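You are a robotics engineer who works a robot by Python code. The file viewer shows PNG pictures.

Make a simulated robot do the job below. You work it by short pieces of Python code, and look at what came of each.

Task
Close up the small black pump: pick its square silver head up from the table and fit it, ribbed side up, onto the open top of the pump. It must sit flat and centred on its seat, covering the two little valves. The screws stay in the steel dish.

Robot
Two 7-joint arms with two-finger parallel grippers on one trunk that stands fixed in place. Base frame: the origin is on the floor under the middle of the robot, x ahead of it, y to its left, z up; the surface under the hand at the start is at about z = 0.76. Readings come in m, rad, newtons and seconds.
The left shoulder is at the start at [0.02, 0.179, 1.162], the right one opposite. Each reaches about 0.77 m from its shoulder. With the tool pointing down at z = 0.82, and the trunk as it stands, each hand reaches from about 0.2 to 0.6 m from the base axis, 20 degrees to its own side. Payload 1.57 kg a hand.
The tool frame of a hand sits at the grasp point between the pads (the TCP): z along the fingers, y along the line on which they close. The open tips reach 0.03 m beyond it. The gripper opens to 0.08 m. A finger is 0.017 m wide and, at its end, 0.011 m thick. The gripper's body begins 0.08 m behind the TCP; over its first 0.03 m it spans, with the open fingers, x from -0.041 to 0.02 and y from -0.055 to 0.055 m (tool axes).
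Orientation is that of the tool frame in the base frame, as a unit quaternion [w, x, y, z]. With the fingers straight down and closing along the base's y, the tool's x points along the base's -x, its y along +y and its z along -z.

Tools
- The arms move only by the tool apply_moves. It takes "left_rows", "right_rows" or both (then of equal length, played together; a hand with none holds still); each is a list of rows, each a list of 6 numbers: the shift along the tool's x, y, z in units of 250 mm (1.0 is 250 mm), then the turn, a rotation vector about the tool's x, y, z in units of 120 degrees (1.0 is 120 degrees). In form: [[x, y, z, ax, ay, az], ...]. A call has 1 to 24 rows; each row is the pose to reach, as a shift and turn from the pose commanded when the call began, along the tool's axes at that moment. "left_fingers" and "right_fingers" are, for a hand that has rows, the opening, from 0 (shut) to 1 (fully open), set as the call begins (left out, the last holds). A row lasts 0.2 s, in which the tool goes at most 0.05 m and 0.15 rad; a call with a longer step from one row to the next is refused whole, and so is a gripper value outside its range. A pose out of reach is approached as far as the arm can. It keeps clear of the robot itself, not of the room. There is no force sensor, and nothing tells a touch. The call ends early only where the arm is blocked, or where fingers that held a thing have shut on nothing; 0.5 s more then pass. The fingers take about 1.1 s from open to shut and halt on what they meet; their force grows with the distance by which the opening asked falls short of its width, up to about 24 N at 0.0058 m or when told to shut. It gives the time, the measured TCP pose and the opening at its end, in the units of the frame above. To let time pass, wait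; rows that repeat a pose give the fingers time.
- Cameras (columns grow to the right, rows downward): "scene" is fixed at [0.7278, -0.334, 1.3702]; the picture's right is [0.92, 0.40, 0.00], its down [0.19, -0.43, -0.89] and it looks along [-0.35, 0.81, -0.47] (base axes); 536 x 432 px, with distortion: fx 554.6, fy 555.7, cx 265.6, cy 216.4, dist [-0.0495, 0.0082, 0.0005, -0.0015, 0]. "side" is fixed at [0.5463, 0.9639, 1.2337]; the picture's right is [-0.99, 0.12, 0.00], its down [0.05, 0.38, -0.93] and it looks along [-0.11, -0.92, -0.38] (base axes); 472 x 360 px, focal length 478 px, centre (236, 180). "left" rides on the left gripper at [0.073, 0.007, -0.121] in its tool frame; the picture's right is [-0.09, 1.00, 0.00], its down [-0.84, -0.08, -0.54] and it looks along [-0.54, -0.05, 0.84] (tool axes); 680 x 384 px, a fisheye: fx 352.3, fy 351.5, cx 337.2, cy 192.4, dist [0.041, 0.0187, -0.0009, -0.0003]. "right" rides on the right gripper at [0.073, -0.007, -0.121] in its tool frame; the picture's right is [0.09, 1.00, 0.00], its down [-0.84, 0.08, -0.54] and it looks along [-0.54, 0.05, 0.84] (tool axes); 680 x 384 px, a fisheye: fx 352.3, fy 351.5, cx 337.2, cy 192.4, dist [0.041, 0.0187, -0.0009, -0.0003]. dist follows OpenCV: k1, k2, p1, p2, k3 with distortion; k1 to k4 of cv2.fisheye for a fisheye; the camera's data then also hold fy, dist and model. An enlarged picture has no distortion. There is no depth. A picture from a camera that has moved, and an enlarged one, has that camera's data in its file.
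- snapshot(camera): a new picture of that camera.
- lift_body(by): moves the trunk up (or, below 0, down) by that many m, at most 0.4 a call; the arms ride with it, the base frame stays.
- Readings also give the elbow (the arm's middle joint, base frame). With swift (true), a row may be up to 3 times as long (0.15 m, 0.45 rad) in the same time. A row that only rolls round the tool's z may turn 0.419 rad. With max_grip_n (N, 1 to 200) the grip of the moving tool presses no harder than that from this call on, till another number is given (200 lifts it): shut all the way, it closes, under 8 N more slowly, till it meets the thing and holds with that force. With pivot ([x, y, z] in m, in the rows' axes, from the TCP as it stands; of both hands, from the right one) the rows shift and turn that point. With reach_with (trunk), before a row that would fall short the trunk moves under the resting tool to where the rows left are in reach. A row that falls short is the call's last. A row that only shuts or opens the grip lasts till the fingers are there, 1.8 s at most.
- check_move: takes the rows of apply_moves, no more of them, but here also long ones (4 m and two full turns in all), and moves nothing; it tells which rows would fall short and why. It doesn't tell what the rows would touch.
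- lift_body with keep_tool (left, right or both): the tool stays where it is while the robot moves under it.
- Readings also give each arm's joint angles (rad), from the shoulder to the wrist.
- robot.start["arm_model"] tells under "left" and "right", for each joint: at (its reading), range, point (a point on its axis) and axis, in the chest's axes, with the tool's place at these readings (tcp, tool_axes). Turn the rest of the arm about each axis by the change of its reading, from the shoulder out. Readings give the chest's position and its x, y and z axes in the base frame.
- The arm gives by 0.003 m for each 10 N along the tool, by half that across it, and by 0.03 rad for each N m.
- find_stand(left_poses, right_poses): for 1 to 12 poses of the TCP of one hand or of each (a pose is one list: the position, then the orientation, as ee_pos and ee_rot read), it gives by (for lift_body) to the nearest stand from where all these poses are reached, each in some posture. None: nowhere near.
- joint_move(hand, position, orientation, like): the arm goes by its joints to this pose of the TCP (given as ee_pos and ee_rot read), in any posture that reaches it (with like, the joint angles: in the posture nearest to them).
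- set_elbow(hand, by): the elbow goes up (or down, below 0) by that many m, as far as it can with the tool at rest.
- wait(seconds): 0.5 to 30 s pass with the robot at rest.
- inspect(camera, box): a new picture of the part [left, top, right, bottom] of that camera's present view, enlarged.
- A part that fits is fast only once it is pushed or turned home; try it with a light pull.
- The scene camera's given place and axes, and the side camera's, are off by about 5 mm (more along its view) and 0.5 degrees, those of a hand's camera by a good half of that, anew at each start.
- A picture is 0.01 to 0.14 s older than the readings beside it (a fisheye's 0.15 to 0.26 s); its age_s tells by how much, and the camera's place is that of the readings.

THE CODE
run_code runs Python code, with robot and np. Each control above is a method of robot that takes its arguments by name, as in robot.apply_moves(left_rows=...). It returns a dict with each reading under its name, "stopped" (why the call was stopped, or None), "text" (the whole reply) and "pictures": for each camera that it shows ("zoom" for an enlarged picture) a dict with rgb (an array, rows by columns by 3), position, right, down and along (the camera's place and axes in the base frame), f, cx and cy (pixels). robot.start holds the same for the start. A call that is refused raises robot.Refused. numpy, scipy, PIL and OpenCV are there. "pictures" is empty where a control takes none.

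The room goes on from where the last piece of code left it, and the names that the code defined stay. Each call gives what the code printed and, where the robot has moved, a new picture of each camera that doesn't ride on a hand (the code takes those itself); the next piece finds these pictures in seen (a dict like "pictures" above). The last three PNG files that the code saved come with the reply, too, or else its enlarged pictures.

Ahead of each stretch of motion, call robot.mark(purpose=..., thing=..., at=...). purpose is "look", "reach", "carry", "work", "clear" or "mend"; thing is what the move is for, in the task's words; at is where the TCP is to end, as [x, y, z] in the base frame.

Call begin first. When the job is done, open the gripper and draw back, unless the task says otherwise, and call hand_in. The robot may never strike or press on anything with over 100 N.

Request:
begin()

```text
The code runs in /workdir/runs/start0.
time: 0.0
left_ee_pos: [0.3066, 0.4549, 1.0943]
left_ee_rot: [0.0, 0.001, 1.0, -0.001]
left_opening: 0.0801
left_joint angles: [-0.01, 1.766, 0.302, 1.648, 1.796, -1.841, 0.138]
left_elbow: [0.0491, 0.4601, 1.2256]
right_ee_pos: [0.3969, 0.0508, 1.0916]
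right_ee_rot: [0.0, -0.001, 1.0, 0.0]
right_opening: 0.0798
right_joint angles: [1.723, 0.122, -1.285, 1.405, -1.466, 1.894, -1.819]
right_elbow: [0.3064, -0.19, 1.2166]
trunk travel left (down, up): [-0.215, 0.355]
chest position: [-0.0001, 0.0, 1.1621]
chest axes: [[1.0, -0.0002, 0.0], [0.0002, 1.0, 0.0], [0.0, 0.0, 1.0]]
at 0 s; pictures: scene, side
```

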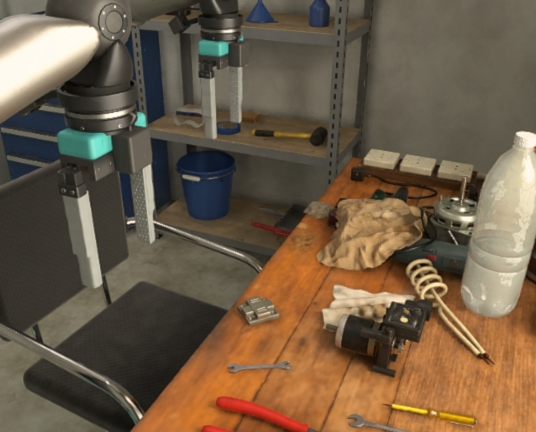

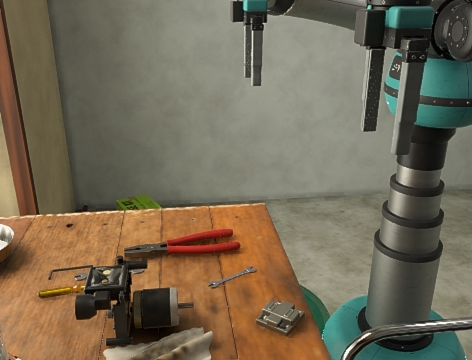

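```python
from PIL import Image
print(robot.start.keys())
print(robot.start['text'])
def save(p,name):
    Image.fromarray(p['rgb']).save(name)
a=robot.inspect(camera='scene',box=[215,275,305,347]); 
print(a['text']); print({k:v for k,v in a['pictures']['zoom'].items() if k!='rgb'}, a['pictures']['zoom']['rgb'].shape)
b=robot.inspect(camera='scene',box=[325,280,450,380])
c=robot.inspect(camera='side',box=[240,285,320,345])
Z={'sc_head':a['pictures']['zoom'],'sc_pump':b['pictures']['zoom'],'si_head':c['pictures']['zoom']}
for k,v in Z.items(): save(v,k+'.png')
```

```text
dict_keys(['stopped', 'text', 'time', 'left_ee_pos', 'left_ee_rot', 'left_opening', 'left_joint angles', 'left_elbow', 'right_ee_pos', 'right_ee_rot', 'right_opening', 'right_joint angles', 'right_elbow', 'trunk travel left (down, up)', 'chest position', 'chest axes', 'pictures', 'arm_model'])
time: 0.0
left_ee_pos: [0.3066, 0.4549, 1.0943]
left_ee_rot: [0.0, 0.001, 1.0, -0.001]
left_opening: 0.0801
left_joint angles: [-0.01, 1.766, 0.302, 1.648, 1.796, -1.841, 0.138]
left_elbow: [0.0491, 0.4601, 1.2256]
right_ee_pos: [0.3969, 0.0508, 1.0916]
right_ee_rot: [0.0, -0.001, 1.0, 0.0]
right_opening: 0.0798
right_joint angles: [1.723, 0.122, -1.285, 1.405, -1.466, 1.894, -1.819]
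right_elbow: [0.3064, -0.19, 1.2166]
trunk travel left (down, up): [-0.215, 0.355]
chest position: [-0.0001, 0.0, 1.1621]
chest axes: [[1.0, -0.0002, 0.0], [0.0002, 1.0, 0.0], [0.0, 0.0, 1.0]]
5.94 times; it has an f, cx and cy of its own
{'position': array([ 0.7278, -0.334 ,  1.3702]), 'right': array([0.9163, 0.4005, 0.    ]), 'down': array([ 0.1864, -0.4265, -0.8851]), 'along': array([-0.3545,  0.811 , -0.4654]), 'f': 3293.2, 'cx': 301.0, 'cy': -344.8, 'age_s': 0.088} (434, 536, 3)
at 0 s; pictures: sc_head.png, sc_pump.png, si_head.png
```

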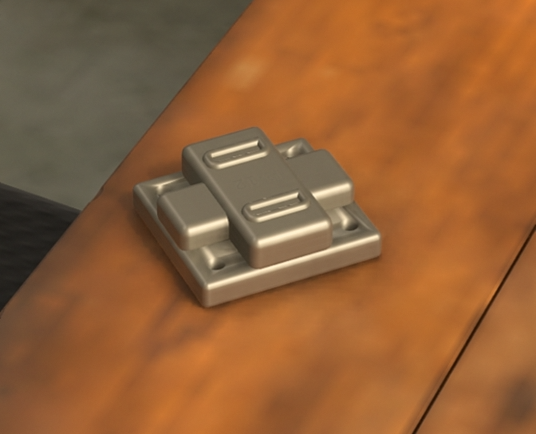

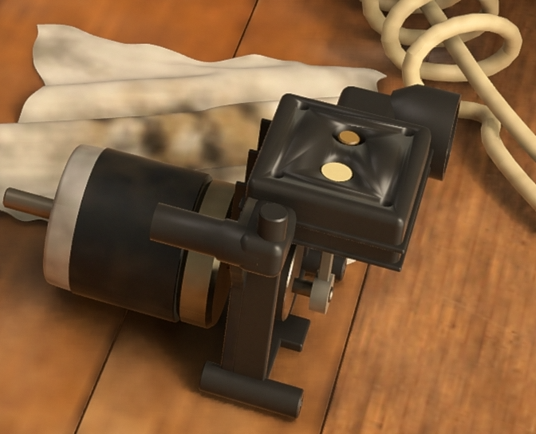

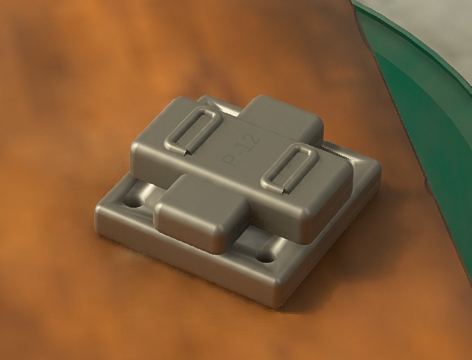

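```python
b=robot.inspect(camera='scene',box=[365,285,445,350]); Z['sc_top']=b['pictures']['zoom']
c=robot.inspect(camera='side',box=[70,250,150,310]); Z['si_top']=c['pictures']['zoom']
c=robot.inspect(camera='side',box=[60,245,200,352]); Z['si_pump']=c['pictures']['zoom']
def saveup(p,name,k=2):
    im=Image.fromarray(p['rgb']); im.resize((im.width*k,im.height*k),Image.LANCZOS).save(name)
for k in ['sc_top','si_top','si_pump']: saveup(Z[k],k+'.png')
```

```text
at 0 s; pictures: sc_top.png, si_top.png, si_pump.png
```

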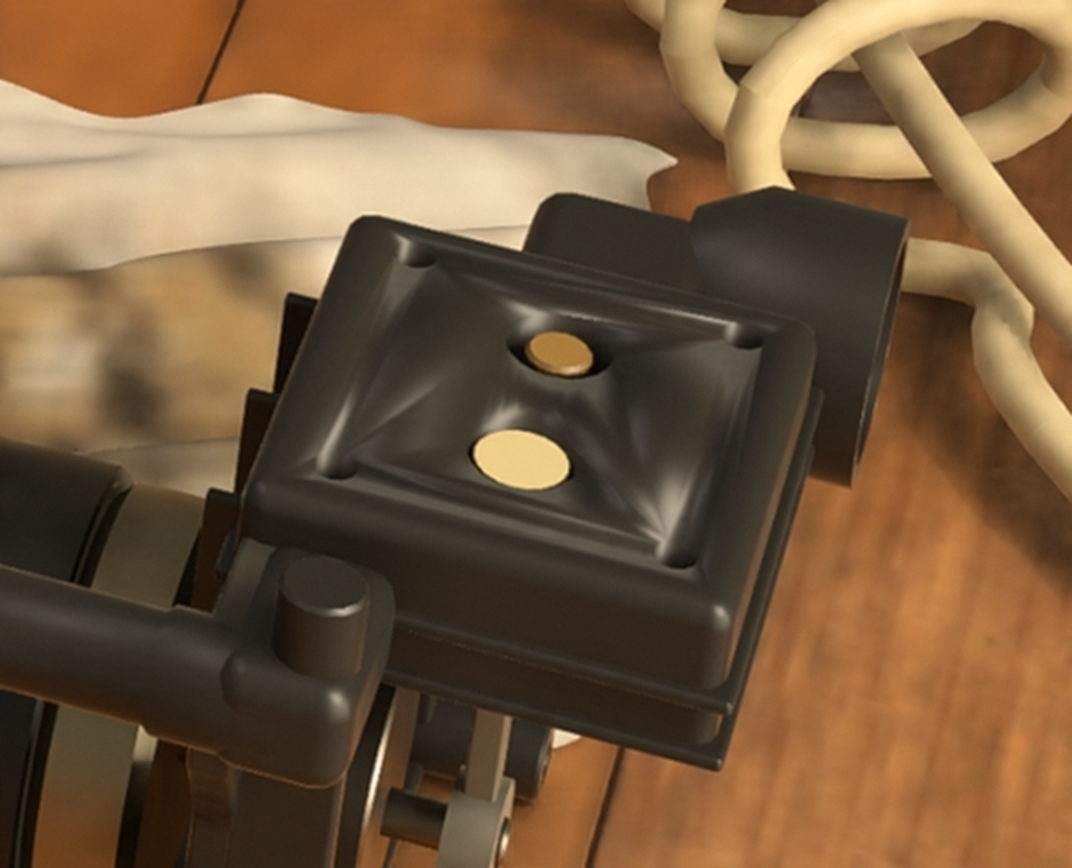

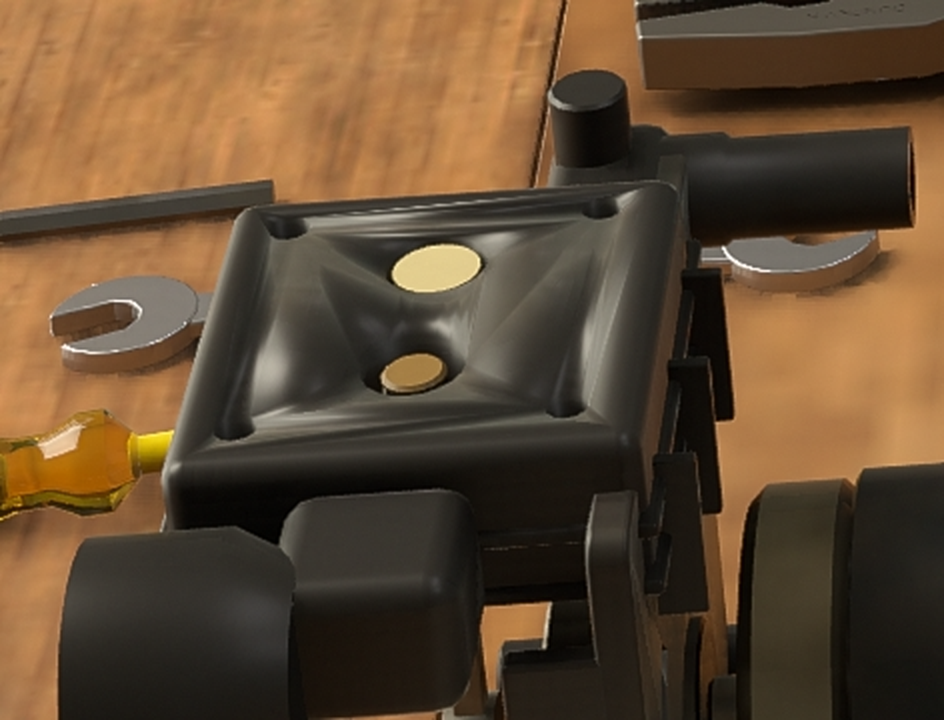

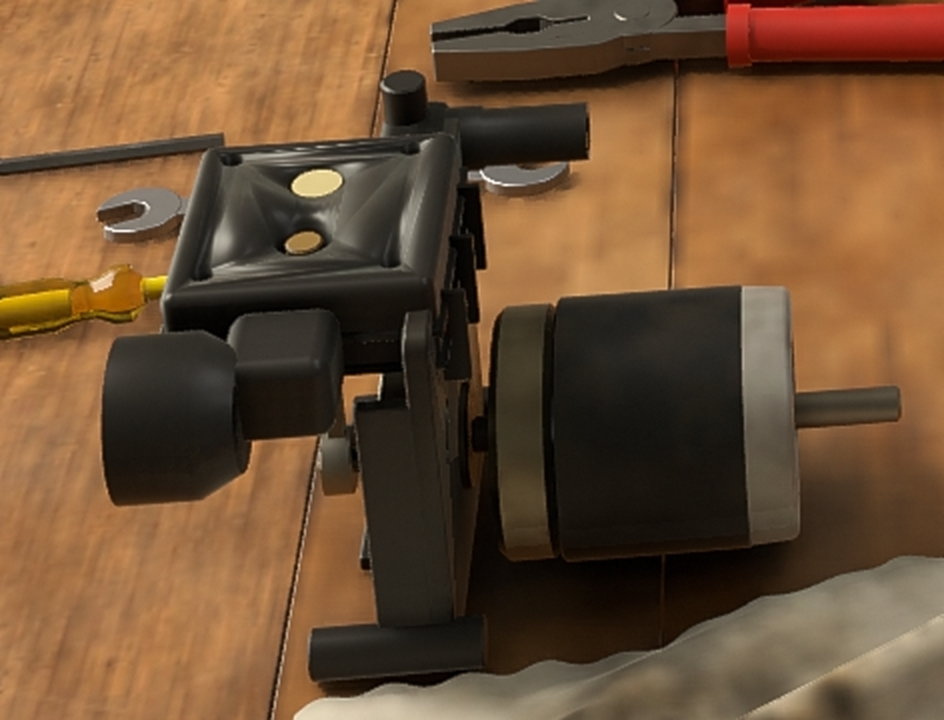

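```python
L=robot.snapshot(camera='left')['pictures']['left']; R=robot.snapshot(camera='right')['pictures']['right']
saveup(L,'L.png'); saveup(R,'R.png')
print({k:v for k,v in L.items() if k!='rgb'});print({k:v for k,v in R.items() if k!='rgb'})
print(robot.start['arm_model'])
```

```text
{'position': array([0.2346, 0.461 , 1.2154]), 'right': array([0.0945, 0.9956, 0.0023]), 'down': array([ 0.8368, -0.0806,  0.5416]), 'along': array([ 0.5393, -0.0493, -0.8406]), 'f': 352.3, 'cx': 337.2, 'cy': 192.4, 'fy': 351.5, 'dist': array([ 0.041 ,  0.0187, -0.0009, -0.0003]), 'model': 'fisheye', 'age_s': 0.165}
{'position': array([0.324 , 0.0449, 1.2138]), 'right': array([-9.100e-02,  9.958e-01, -2.000e-04]), 'down': array([0.8369, 0.0766, 0.5419]), 'along': array([ 0.5396,  0.0492, -0.8405]), 'f': 352.3, 'cx': 337.2, 'cy': 192.4, 'fy': 351.5, 'dist': array([ 0.041 ,  0.0187, -0.0009, -0.0003]), 'model': 'fisheye', 'age_s': 0.232}
{'left': {'at': [-0.00995, 1.76558, 0.30229, 1.64811, 1.79559, -1.8408, 0.13788], 'range': [[-1.15192, 2.96706], [-0.40143, 2.56563], [-2.56563, 2.56563], [0.03491, 2.51327], [-2.86234, 2.86234], [-2.00713, 2.00713], [-3.00197, 3.00197]], 'point': [[0.02, 0.1132, 0.0], [0.02, 0.1792, 0.0], [0.0202, 0.2649, 0.0169], [0.0477, 0.4633, 0.0644], [0.1319, 0.4794, 0.0934], [0.3064, 0.455, 0.1422], [0.3064, 0.455, 0.0872]], 'axis': [[0.0, -1.0, 0.0], [1.0, 0.0, -0.0099], [-0.0019, -0.9811, -0.1936], [0.2884, 0.1849, -0.9395], [-0.9545, 0.1332, -0.2668], [-0.1382, -0.9904, -0.0001], [-0.0001, -0.0001, 1.0]], 'slides': [False, False, False, False, False, False, False], 'tcp': [0.3064, 0.455, -0.0678], 'tool_axes': [[-1.0, 0.0007, -0.0001], [0.0007, 1.0, 0.0001], [0.0001, 0.0001, -1.0]]}, 'right': {'at': [1.72264, 0.12252, -1.28509, 1.40569, -1.46555, 1.89351, -1.81898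], 'range': [[-1.15192, 2.96706], [-0.40143, 2.56563], [-2.56563, 2.56563], [0.03491, 2.51327], [-2.86234, 2.86234], [-2.00713, 2.00713], [-3.00197, 3.00197]], 'point': [[0.02, -0.1132, 0.0], [0.02, -0.1792, 0.0], [0.1057, -0.1899, 0.0131], [0.3078, -0.1878, 0.0521], [0.3549, -0.1166, 0.0822], [0.3976, 0.0514, 0.1401], [0.3976, 0.0514, 0.0851]], 'axis': [[0.0, -1.0, 0.0], [0.1513, 0.0, -0.9885], [0.9811, -0.1222, 0.1501], [-0.1792, -0.2797, 0.9432], [0.2335, 0.9192, 0.317], [-0.9692, 0.2461, 0.0003], [-0.0003, -0.0001, -1.0]], 'slides': [False, False, False, False, False, False, False], 'tcp': [0.3975, 0.0514, -0.0699], 'tool_axes': [[-1.0, 0.0004, 0.0003], [0.0004, 1.0, -0.0001], [-0.0003, -0.0001, -1.0]]}}
at 0 s; pictures: L.png, R.png
```

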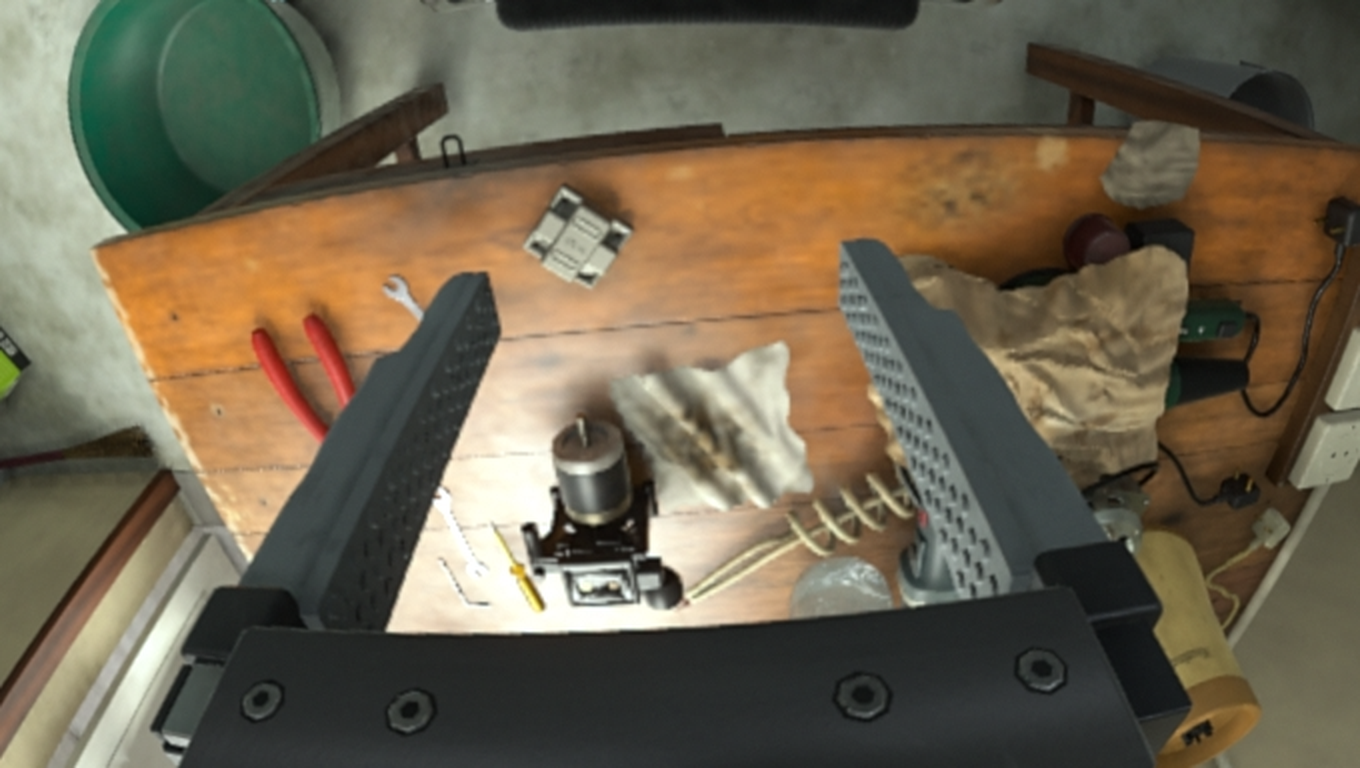

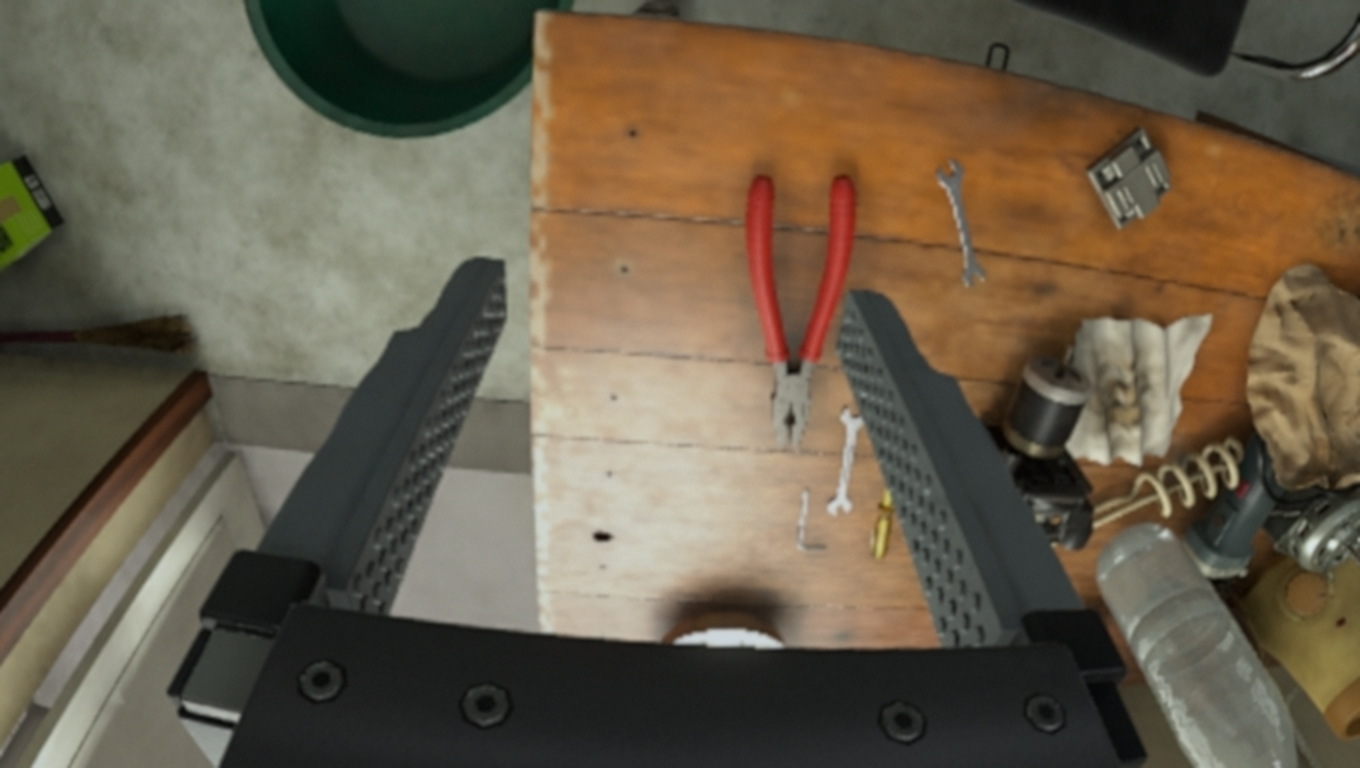

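```python
Z['L_head']=robot.inspect(camera='left',box=[235,86,345,150])['pictures']['zoom']
Z['L_top']=robot.inspect(camera='left',box=[245,255,355,318])['pictures']['zoom']
Z['R_head']=robot.inspect(camera='right',box=[510,57,620,120])['pictures']['zoom']
for k in ['L_head','L_top','R_head']:
    saveup(Z[k],k+'.png'); print({kk:v for kk,v in Z[k].items() if kk!='rgb'},Z[k]['rgb'].shape)
```

```text
{'position': array([0.2346, 0.461 , 1.2154]), 'right': array([0.0945, 0.9956, 0.0023]), 'down': array([ 0.8368, -0.0806,  0.5416]), 'along': array([ 0.5393, -0.0493, -0.8406]), 'f': 2070.8, 'cx': 632.7, 'cy': 795.5, 'age_s': 0.165} (680, 680, 3)
{'position': array([0.2346, 0.461 , 1.2154]), 'right': array([0.0945, 0.9956, 0.0023]), 'down': array([ 0.8368, -0.0806,  0.5416]), 'along': array([ 0.5393, -0.0493, -0.8406]), 'f': 2059.6, 'cx': 571.3, 'cy': -235.7, 'age_s': 0.165} (680, 680, 3)
{'position': array([0.324 , 0.0449, 1.2138]), 'right': array([-9.100e-02,  9.958e-01, -2.000e-04]), 'down': array([0.8369, 0.0766, 0.5419]), 'along': array([ 0.5396,  0.0492, -0.8405]), 'f': 1345.8, 'cx': -719.2, 'cy': 826.3, 'age_s': 0.232} (680, 680, 3)
at 0 s; pictures: L_head.png, L_top.png, R_head.png
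```

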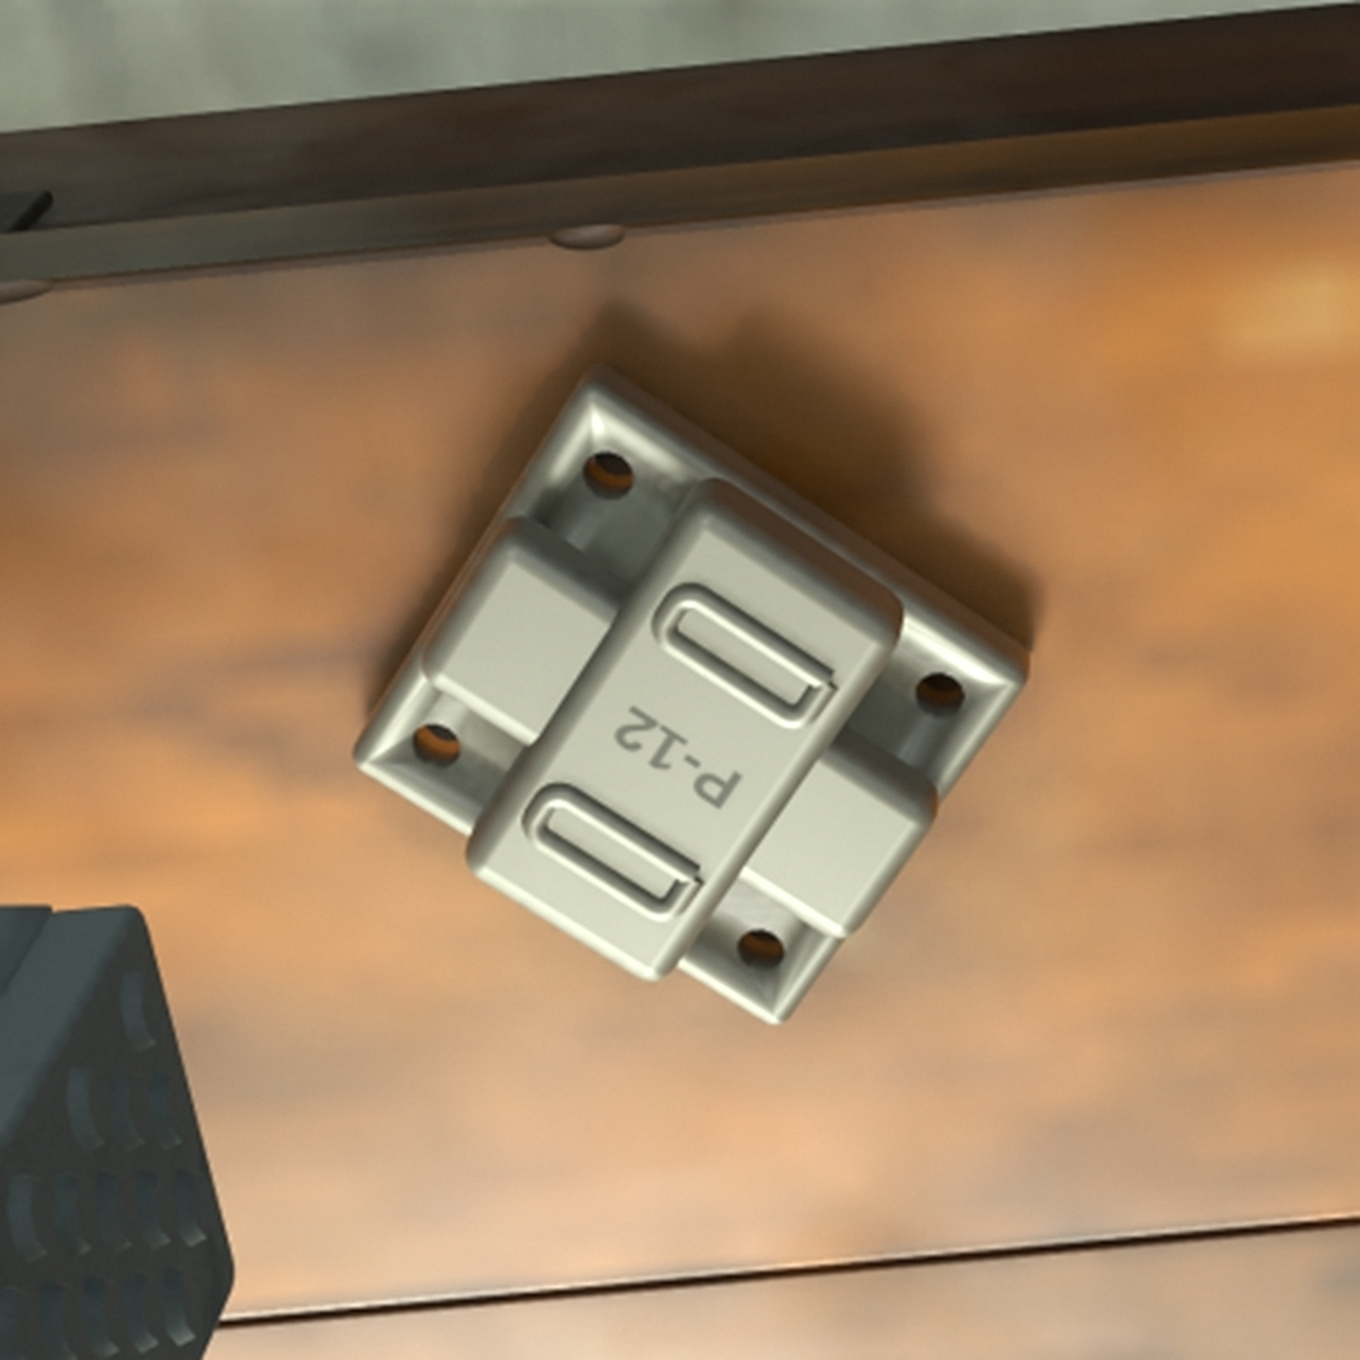

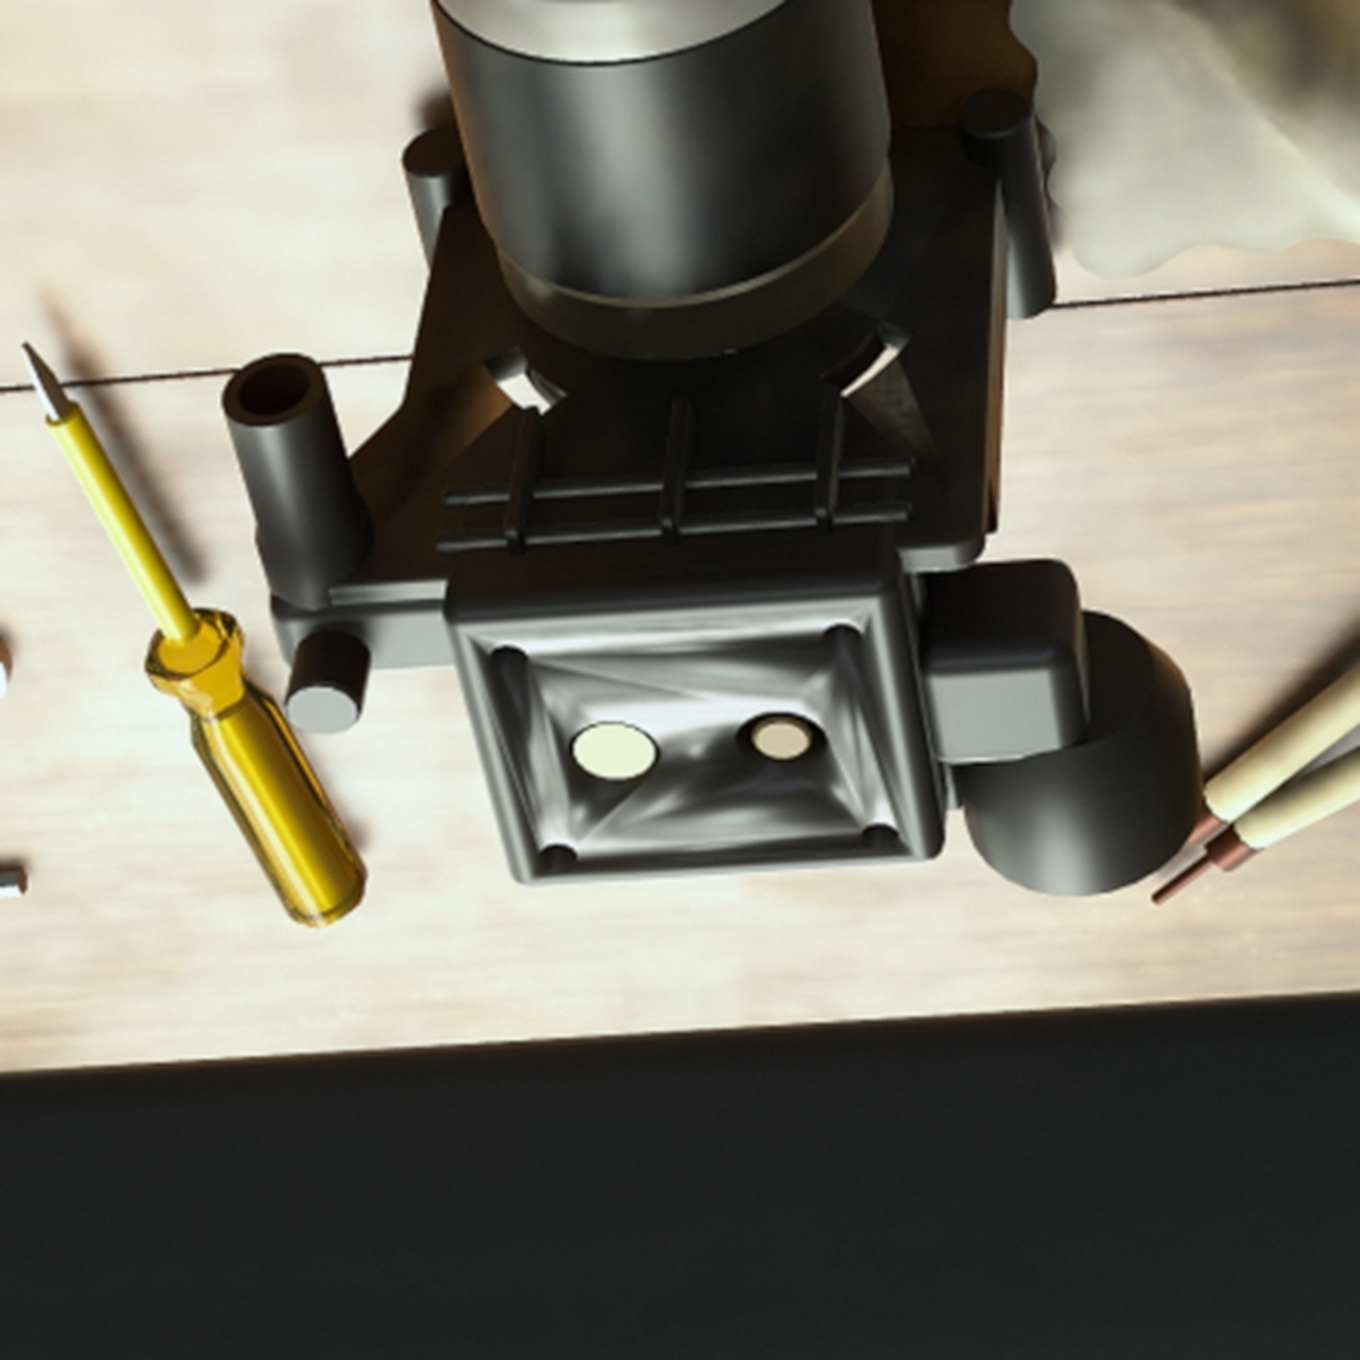

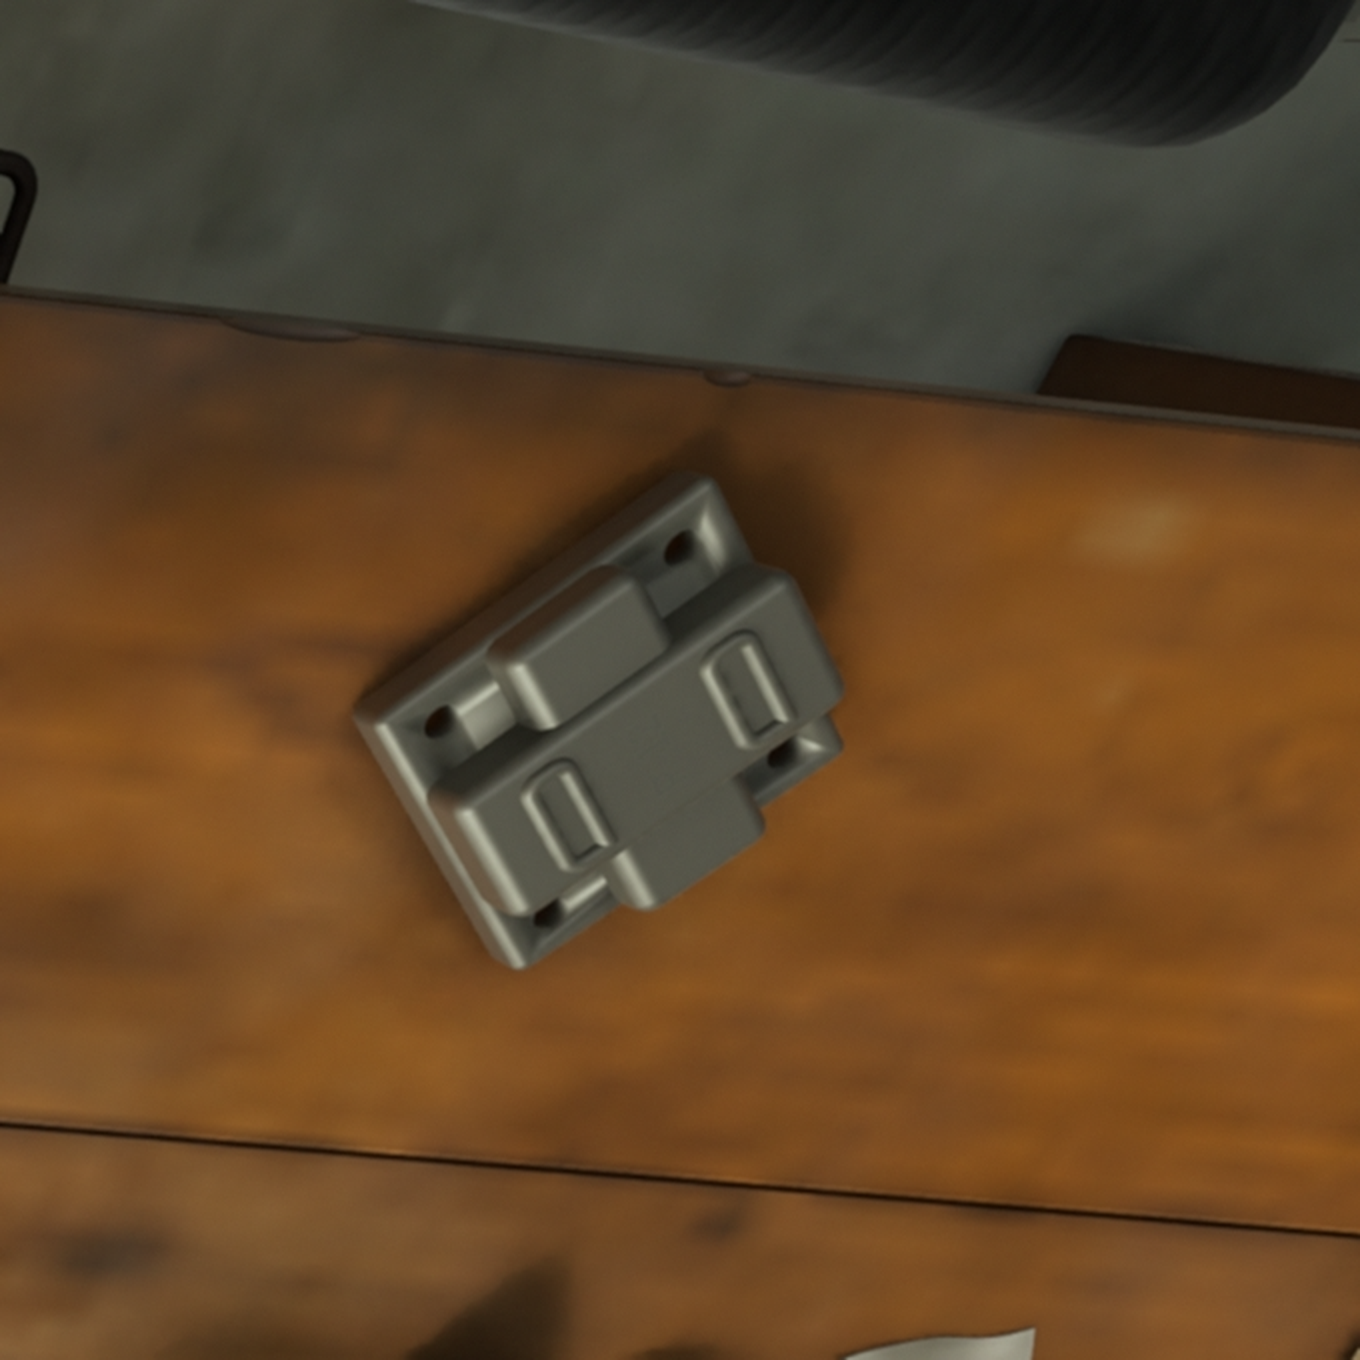

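```python
from scipy.optimize import least_squares
from scipy.spatial.transform import Rotation as Ro
def camR(p): 
    M=np.array([p['right'],p['down'],p['along']]).T
    u,s,vt=np.linalg.svd(M); return u@vt
def proj(p,X,d=None):
    Rm=camR(p); t=np.array(p['position'],float)
    if d is not None:
        t=t+Rm@d[:3]; Rm=Rm@Ro.from_rotvec(d[3:]).as_matrix()
    c=(np.asarray(X)-t)@Rm
    return np.stack([p['cx']+p['f']*c[...,0]/c[...,2],p['cy']+p['f']*c[...,1]/c[...,2]],-1)
def ray(p,uv,d=None):
    Rm=camR(p); t=np.array(p['position'],float)
    if d is not None:
        t=t+Rm@d[:3]; Rm=Rm@Ro.from_rotvec(d[3:]).as_matrix()
    v=Rm@np.array([(uv[0]-p['cx'])/p['f'],(uv[1]-p['cy'])/p['f'],1]); return t,v/np.linalg.norm(v)
def tri(rs):
    A=np.zeros((3,3));b=np.zeros(3)
    for t,v in rs:
        P=np.eye(3)-np.outer(v,v);A+=P;b+=P@t
    X=np.linalg.solve(A,b)
    return X,[np.linalg.norm(np.cross(X-t,v)) for t,v in rs]
h=lambda u,v:((u+.5)/2-.5,(v+.5)/2-.5)
obs=[]
def add(view,cam,d,up=True):
    for n,uv in d.items(): obs.append((view,cam,n,np.array(h(*uv) if up else uv,float)))
add('L_head','L',dict(A=(608,474),B=(939,693),C=(760,947),D=(436,745)))
add('R_head','R',dict(A=(679,547),B=(781,755),C=(546,917),D=(439,721)))
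add('sc_head','sc',dict(D=(218,264),C=(349,225)),False)
add('si_head','si',dict(C=(134,201),B=(266,255)),False)
add('L_top','L',dict(p1=(510,659),p2=(843,636),p3=(879,836),p4=(558,856),v1=(614,750),v2=(781,738),post=(324,708)))
add('sc_top','sc',dict(p1=(337,466),p2=(417,255),p3=(744,336),p4=(677,554),v1=(521,459),v2=(560,352),post=(323,584)))
add('si_top','si',dict(p1=(600,208),p2=(565,405),p3=(234,428),p4=(286,229),v1=(436,268),v2=(414,371),post=(588,90)))
names=sorted({o[2] for o in obs})
P0={}
for n in names:
    X,e=tri([ray(Z[o[0]],o[3]) for o in obs if o[2]==n]); P0[n]=X; print(n,X.round(4),np.round(e,4))
cams=['L','R','sc','si']
sig={'L':[.002]*3+[.004]*3,'R':[.002]*3+[.004]*3,'sc':[.004,.004,.007]+[.007]*3,'si':[.004,.004,.007]+[.007]*3}
def BA():
    names=sorted({o[2] for o in obs})
    for n in names:
        if n not in P0: P0[n]=tri([ray(Z[o[0]],o[3]) for o in obs if o[2]==n])[0]
    def un(x): return {c:x[6*i:6*i+6] for i,c in enumerate(cams)},{n:x[24+3*i:27+3*i] for i,n in enumerate(names)}
    def f(x):
        D,P=un(x); r=[(proj(Z[v],P[n],D[c])-uv)/1.0 for v,c,n,uv in obs]
        r+=[D[c]/np.array(sig[c]) for c in cams]
        return np.concatenate(r)
    s=least_squares(f,np.concatenate([np.zeros(24)]+[P0[n] for n in names]),x_scale=1e-3)
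    D,P=un(s.x); cov=np.linalg.inv(s.jac.T@s.jac); sd=un(np.sqrt(np.diag(cov)))[1]
    print('cost',s.cost)
    for c in cams: print(c,D[c].round(4))
    for n in names: print(n,P[n].round(4),sd[n].round(4))
    return D,P
D,P=BA()
for grp in (['A','B','C','D'],['p1','p2','p3','p4']):
    Q=np.array([P[n] for n in grp]); print(Q.mean(0))
    for i in range(4):
        e=Q[(i+1)%4]-Q[i]; print(np.linalg.norm(e).round(4),np.degrees(np.arctan2(e[1],e[0])).round(2))
```

```text
A [0.3726 0.3777 0.7703] [0.0033 0.0033]
B [0.4028 0.4105 0.7682] [0.0046 0.0029 0.0025]
C [0.4307 0.3857 0.7695] [0.0043 0.0029 0.0026 0.0038]
D [0.4011 0.3529 0.7712] [0.0033 0.0031 0.0005]
p1 [0.6371 0.3429 0.8482] [0.0021 0.0025 0.0036]
p2 [0.6371 0.3861 0.8482] [0.0021 0.0024 0.0034]
p3 [0.6752 0.386  0.8483] [0.0019 0.0025 0.0034]
p4 [0.6753 0.3428 0.8482] [0.0022 0.0027 0.0037]
post [0.6407 0.3184 0.8509] [0.0021 0.0026 0.0036]
v1 [0.6559 0.3534 0.8477] [0.0021 0.0026 0.0035]
v2 [0.656  0.3754 0.8474] [0.002  0.0024 0.0033]
cost 5.565327029165595
L [ 0.0002  0.0014  0.0009 -0.0021  0.0009  0.0013]
R [ 0.0002 -0.0015 -0.      0.0032  0.0015 -0.0036]
sc [-0.0007 -0.0014 -0.0044 -0.0011 -0.0002 -0.0021]
si [ 0.0013 -0.0012 -0.002   0.0028  0.0054 -0.0005]
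A [0.3718 0.3778 0.7705] [0.0018 0.002  0.0031]
B [0.4    0.4102 0.7707] [0.0018 0.0021 0.0031]
C [0.4286 0.3853 0.7706] [0.0019 0.0021 0.0031]
D [0.4005 0.353  0.7707] [0.0018 0.002  0.0031]
p1 [0.6356 0.3426 0.8503] [0.0024 0.0021 0.0027]
p2 [0.6357 0.3857 0.8503] [0.0024 0.0022 0.0027]
p3 [0.6738 0.3854 0.8504] [0.0025 0.0022 0.0027]
p4 [0.6738 0.3424 0.8503] [0.0025 0.0022 0.0027]
post [0.6392 0.3181 0.853 ] [0.0024 0.0021 0.0027]
v1 [0.6544 0.353  0.8498] [0.0025 0.0022 0.0027]
v2 [0.6546 0.3749 0.8496] [0.0025 0.0022 0.0027]
[0.40021129 0.38155386 0.77063623]
0.0429 48.96
0.0379 -40.97
0.0429 -131.02
0.0379 139.17
[0.65470934 0.3640302  0.85035123]
0.0431 89.93
0.0381 -0.38
0.0431 -89.98
0.0382 179.63
at 0 s; pictures: none, as the robot has not moved
```

```python
import cv2
def box_edges(c,yaw,sx,sy,z0,z1,off=(0,0),Rm=None):
    Rm=Ro.from_euler('z',yaw,degrees=True).as_matrix() if Rm is None else Rm
    V=np.array([[off[0]+a*sx/2,off[1]+b*sy/2,z] for z in (z0,z1) for a,b in ((-1,-1),(1,-1),(1,1),(-1,1))])@Rm.T+c
    return [(V[i],V[j]) for i,j in [(0,1),(1,2),(2,3),(3,0),(4,5),(5,6),(6,7),(7,4),(0,4),(1,5),(2,6),(3,7)]]
def overlay(p,d,edges,name,k=2,col=(0,255,0)):
    im=Image.fromarray(p['rgb']); im=np.array(im.resize((im.width*k,im.height*k),Image.LANCZOS))
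    for e in edges:
        a=(proj(p,e[0],d)+.5)*k-.5; b=(proj(p,e[1],d)+.5)*k-.5
        cv2.line(im,tuple(int(v) for v in a*16),tuple(int(v) for v in b*16),e[2] if len(e)>2 else col,1,cv2.LINE_AA,4)
    if name: Image.fromarray(im).save(name)
    return im
Hc=np.mean([P[n] for n in 'ABCD'],0); Sc=np.mean([P[n] for n in ['p1','p2','p3','p4']],0)
def head_edges(c,yaw,Rm=None):
    return box_edges(c,yaw,.050,.055,-.008,0,Rm=Rm)+box_edges(c,yaw,.048,.025,0,.010,Rm=Rm)+box_edges(c,yaw,.020,.053,0,.008,Rm=Rm)
E=head_edges(Hc,-41)
overlay(Z['sc_head'],D['sc'],E,'o1.png',3);overlay(Z['si_head'],D['si'],E,'o2.png',3);_=overlay(Z['L_head'],D['L'],E,'o3.png')
```

```text
at 0 s; pictures: o1.png, o2.png, o3.png
```

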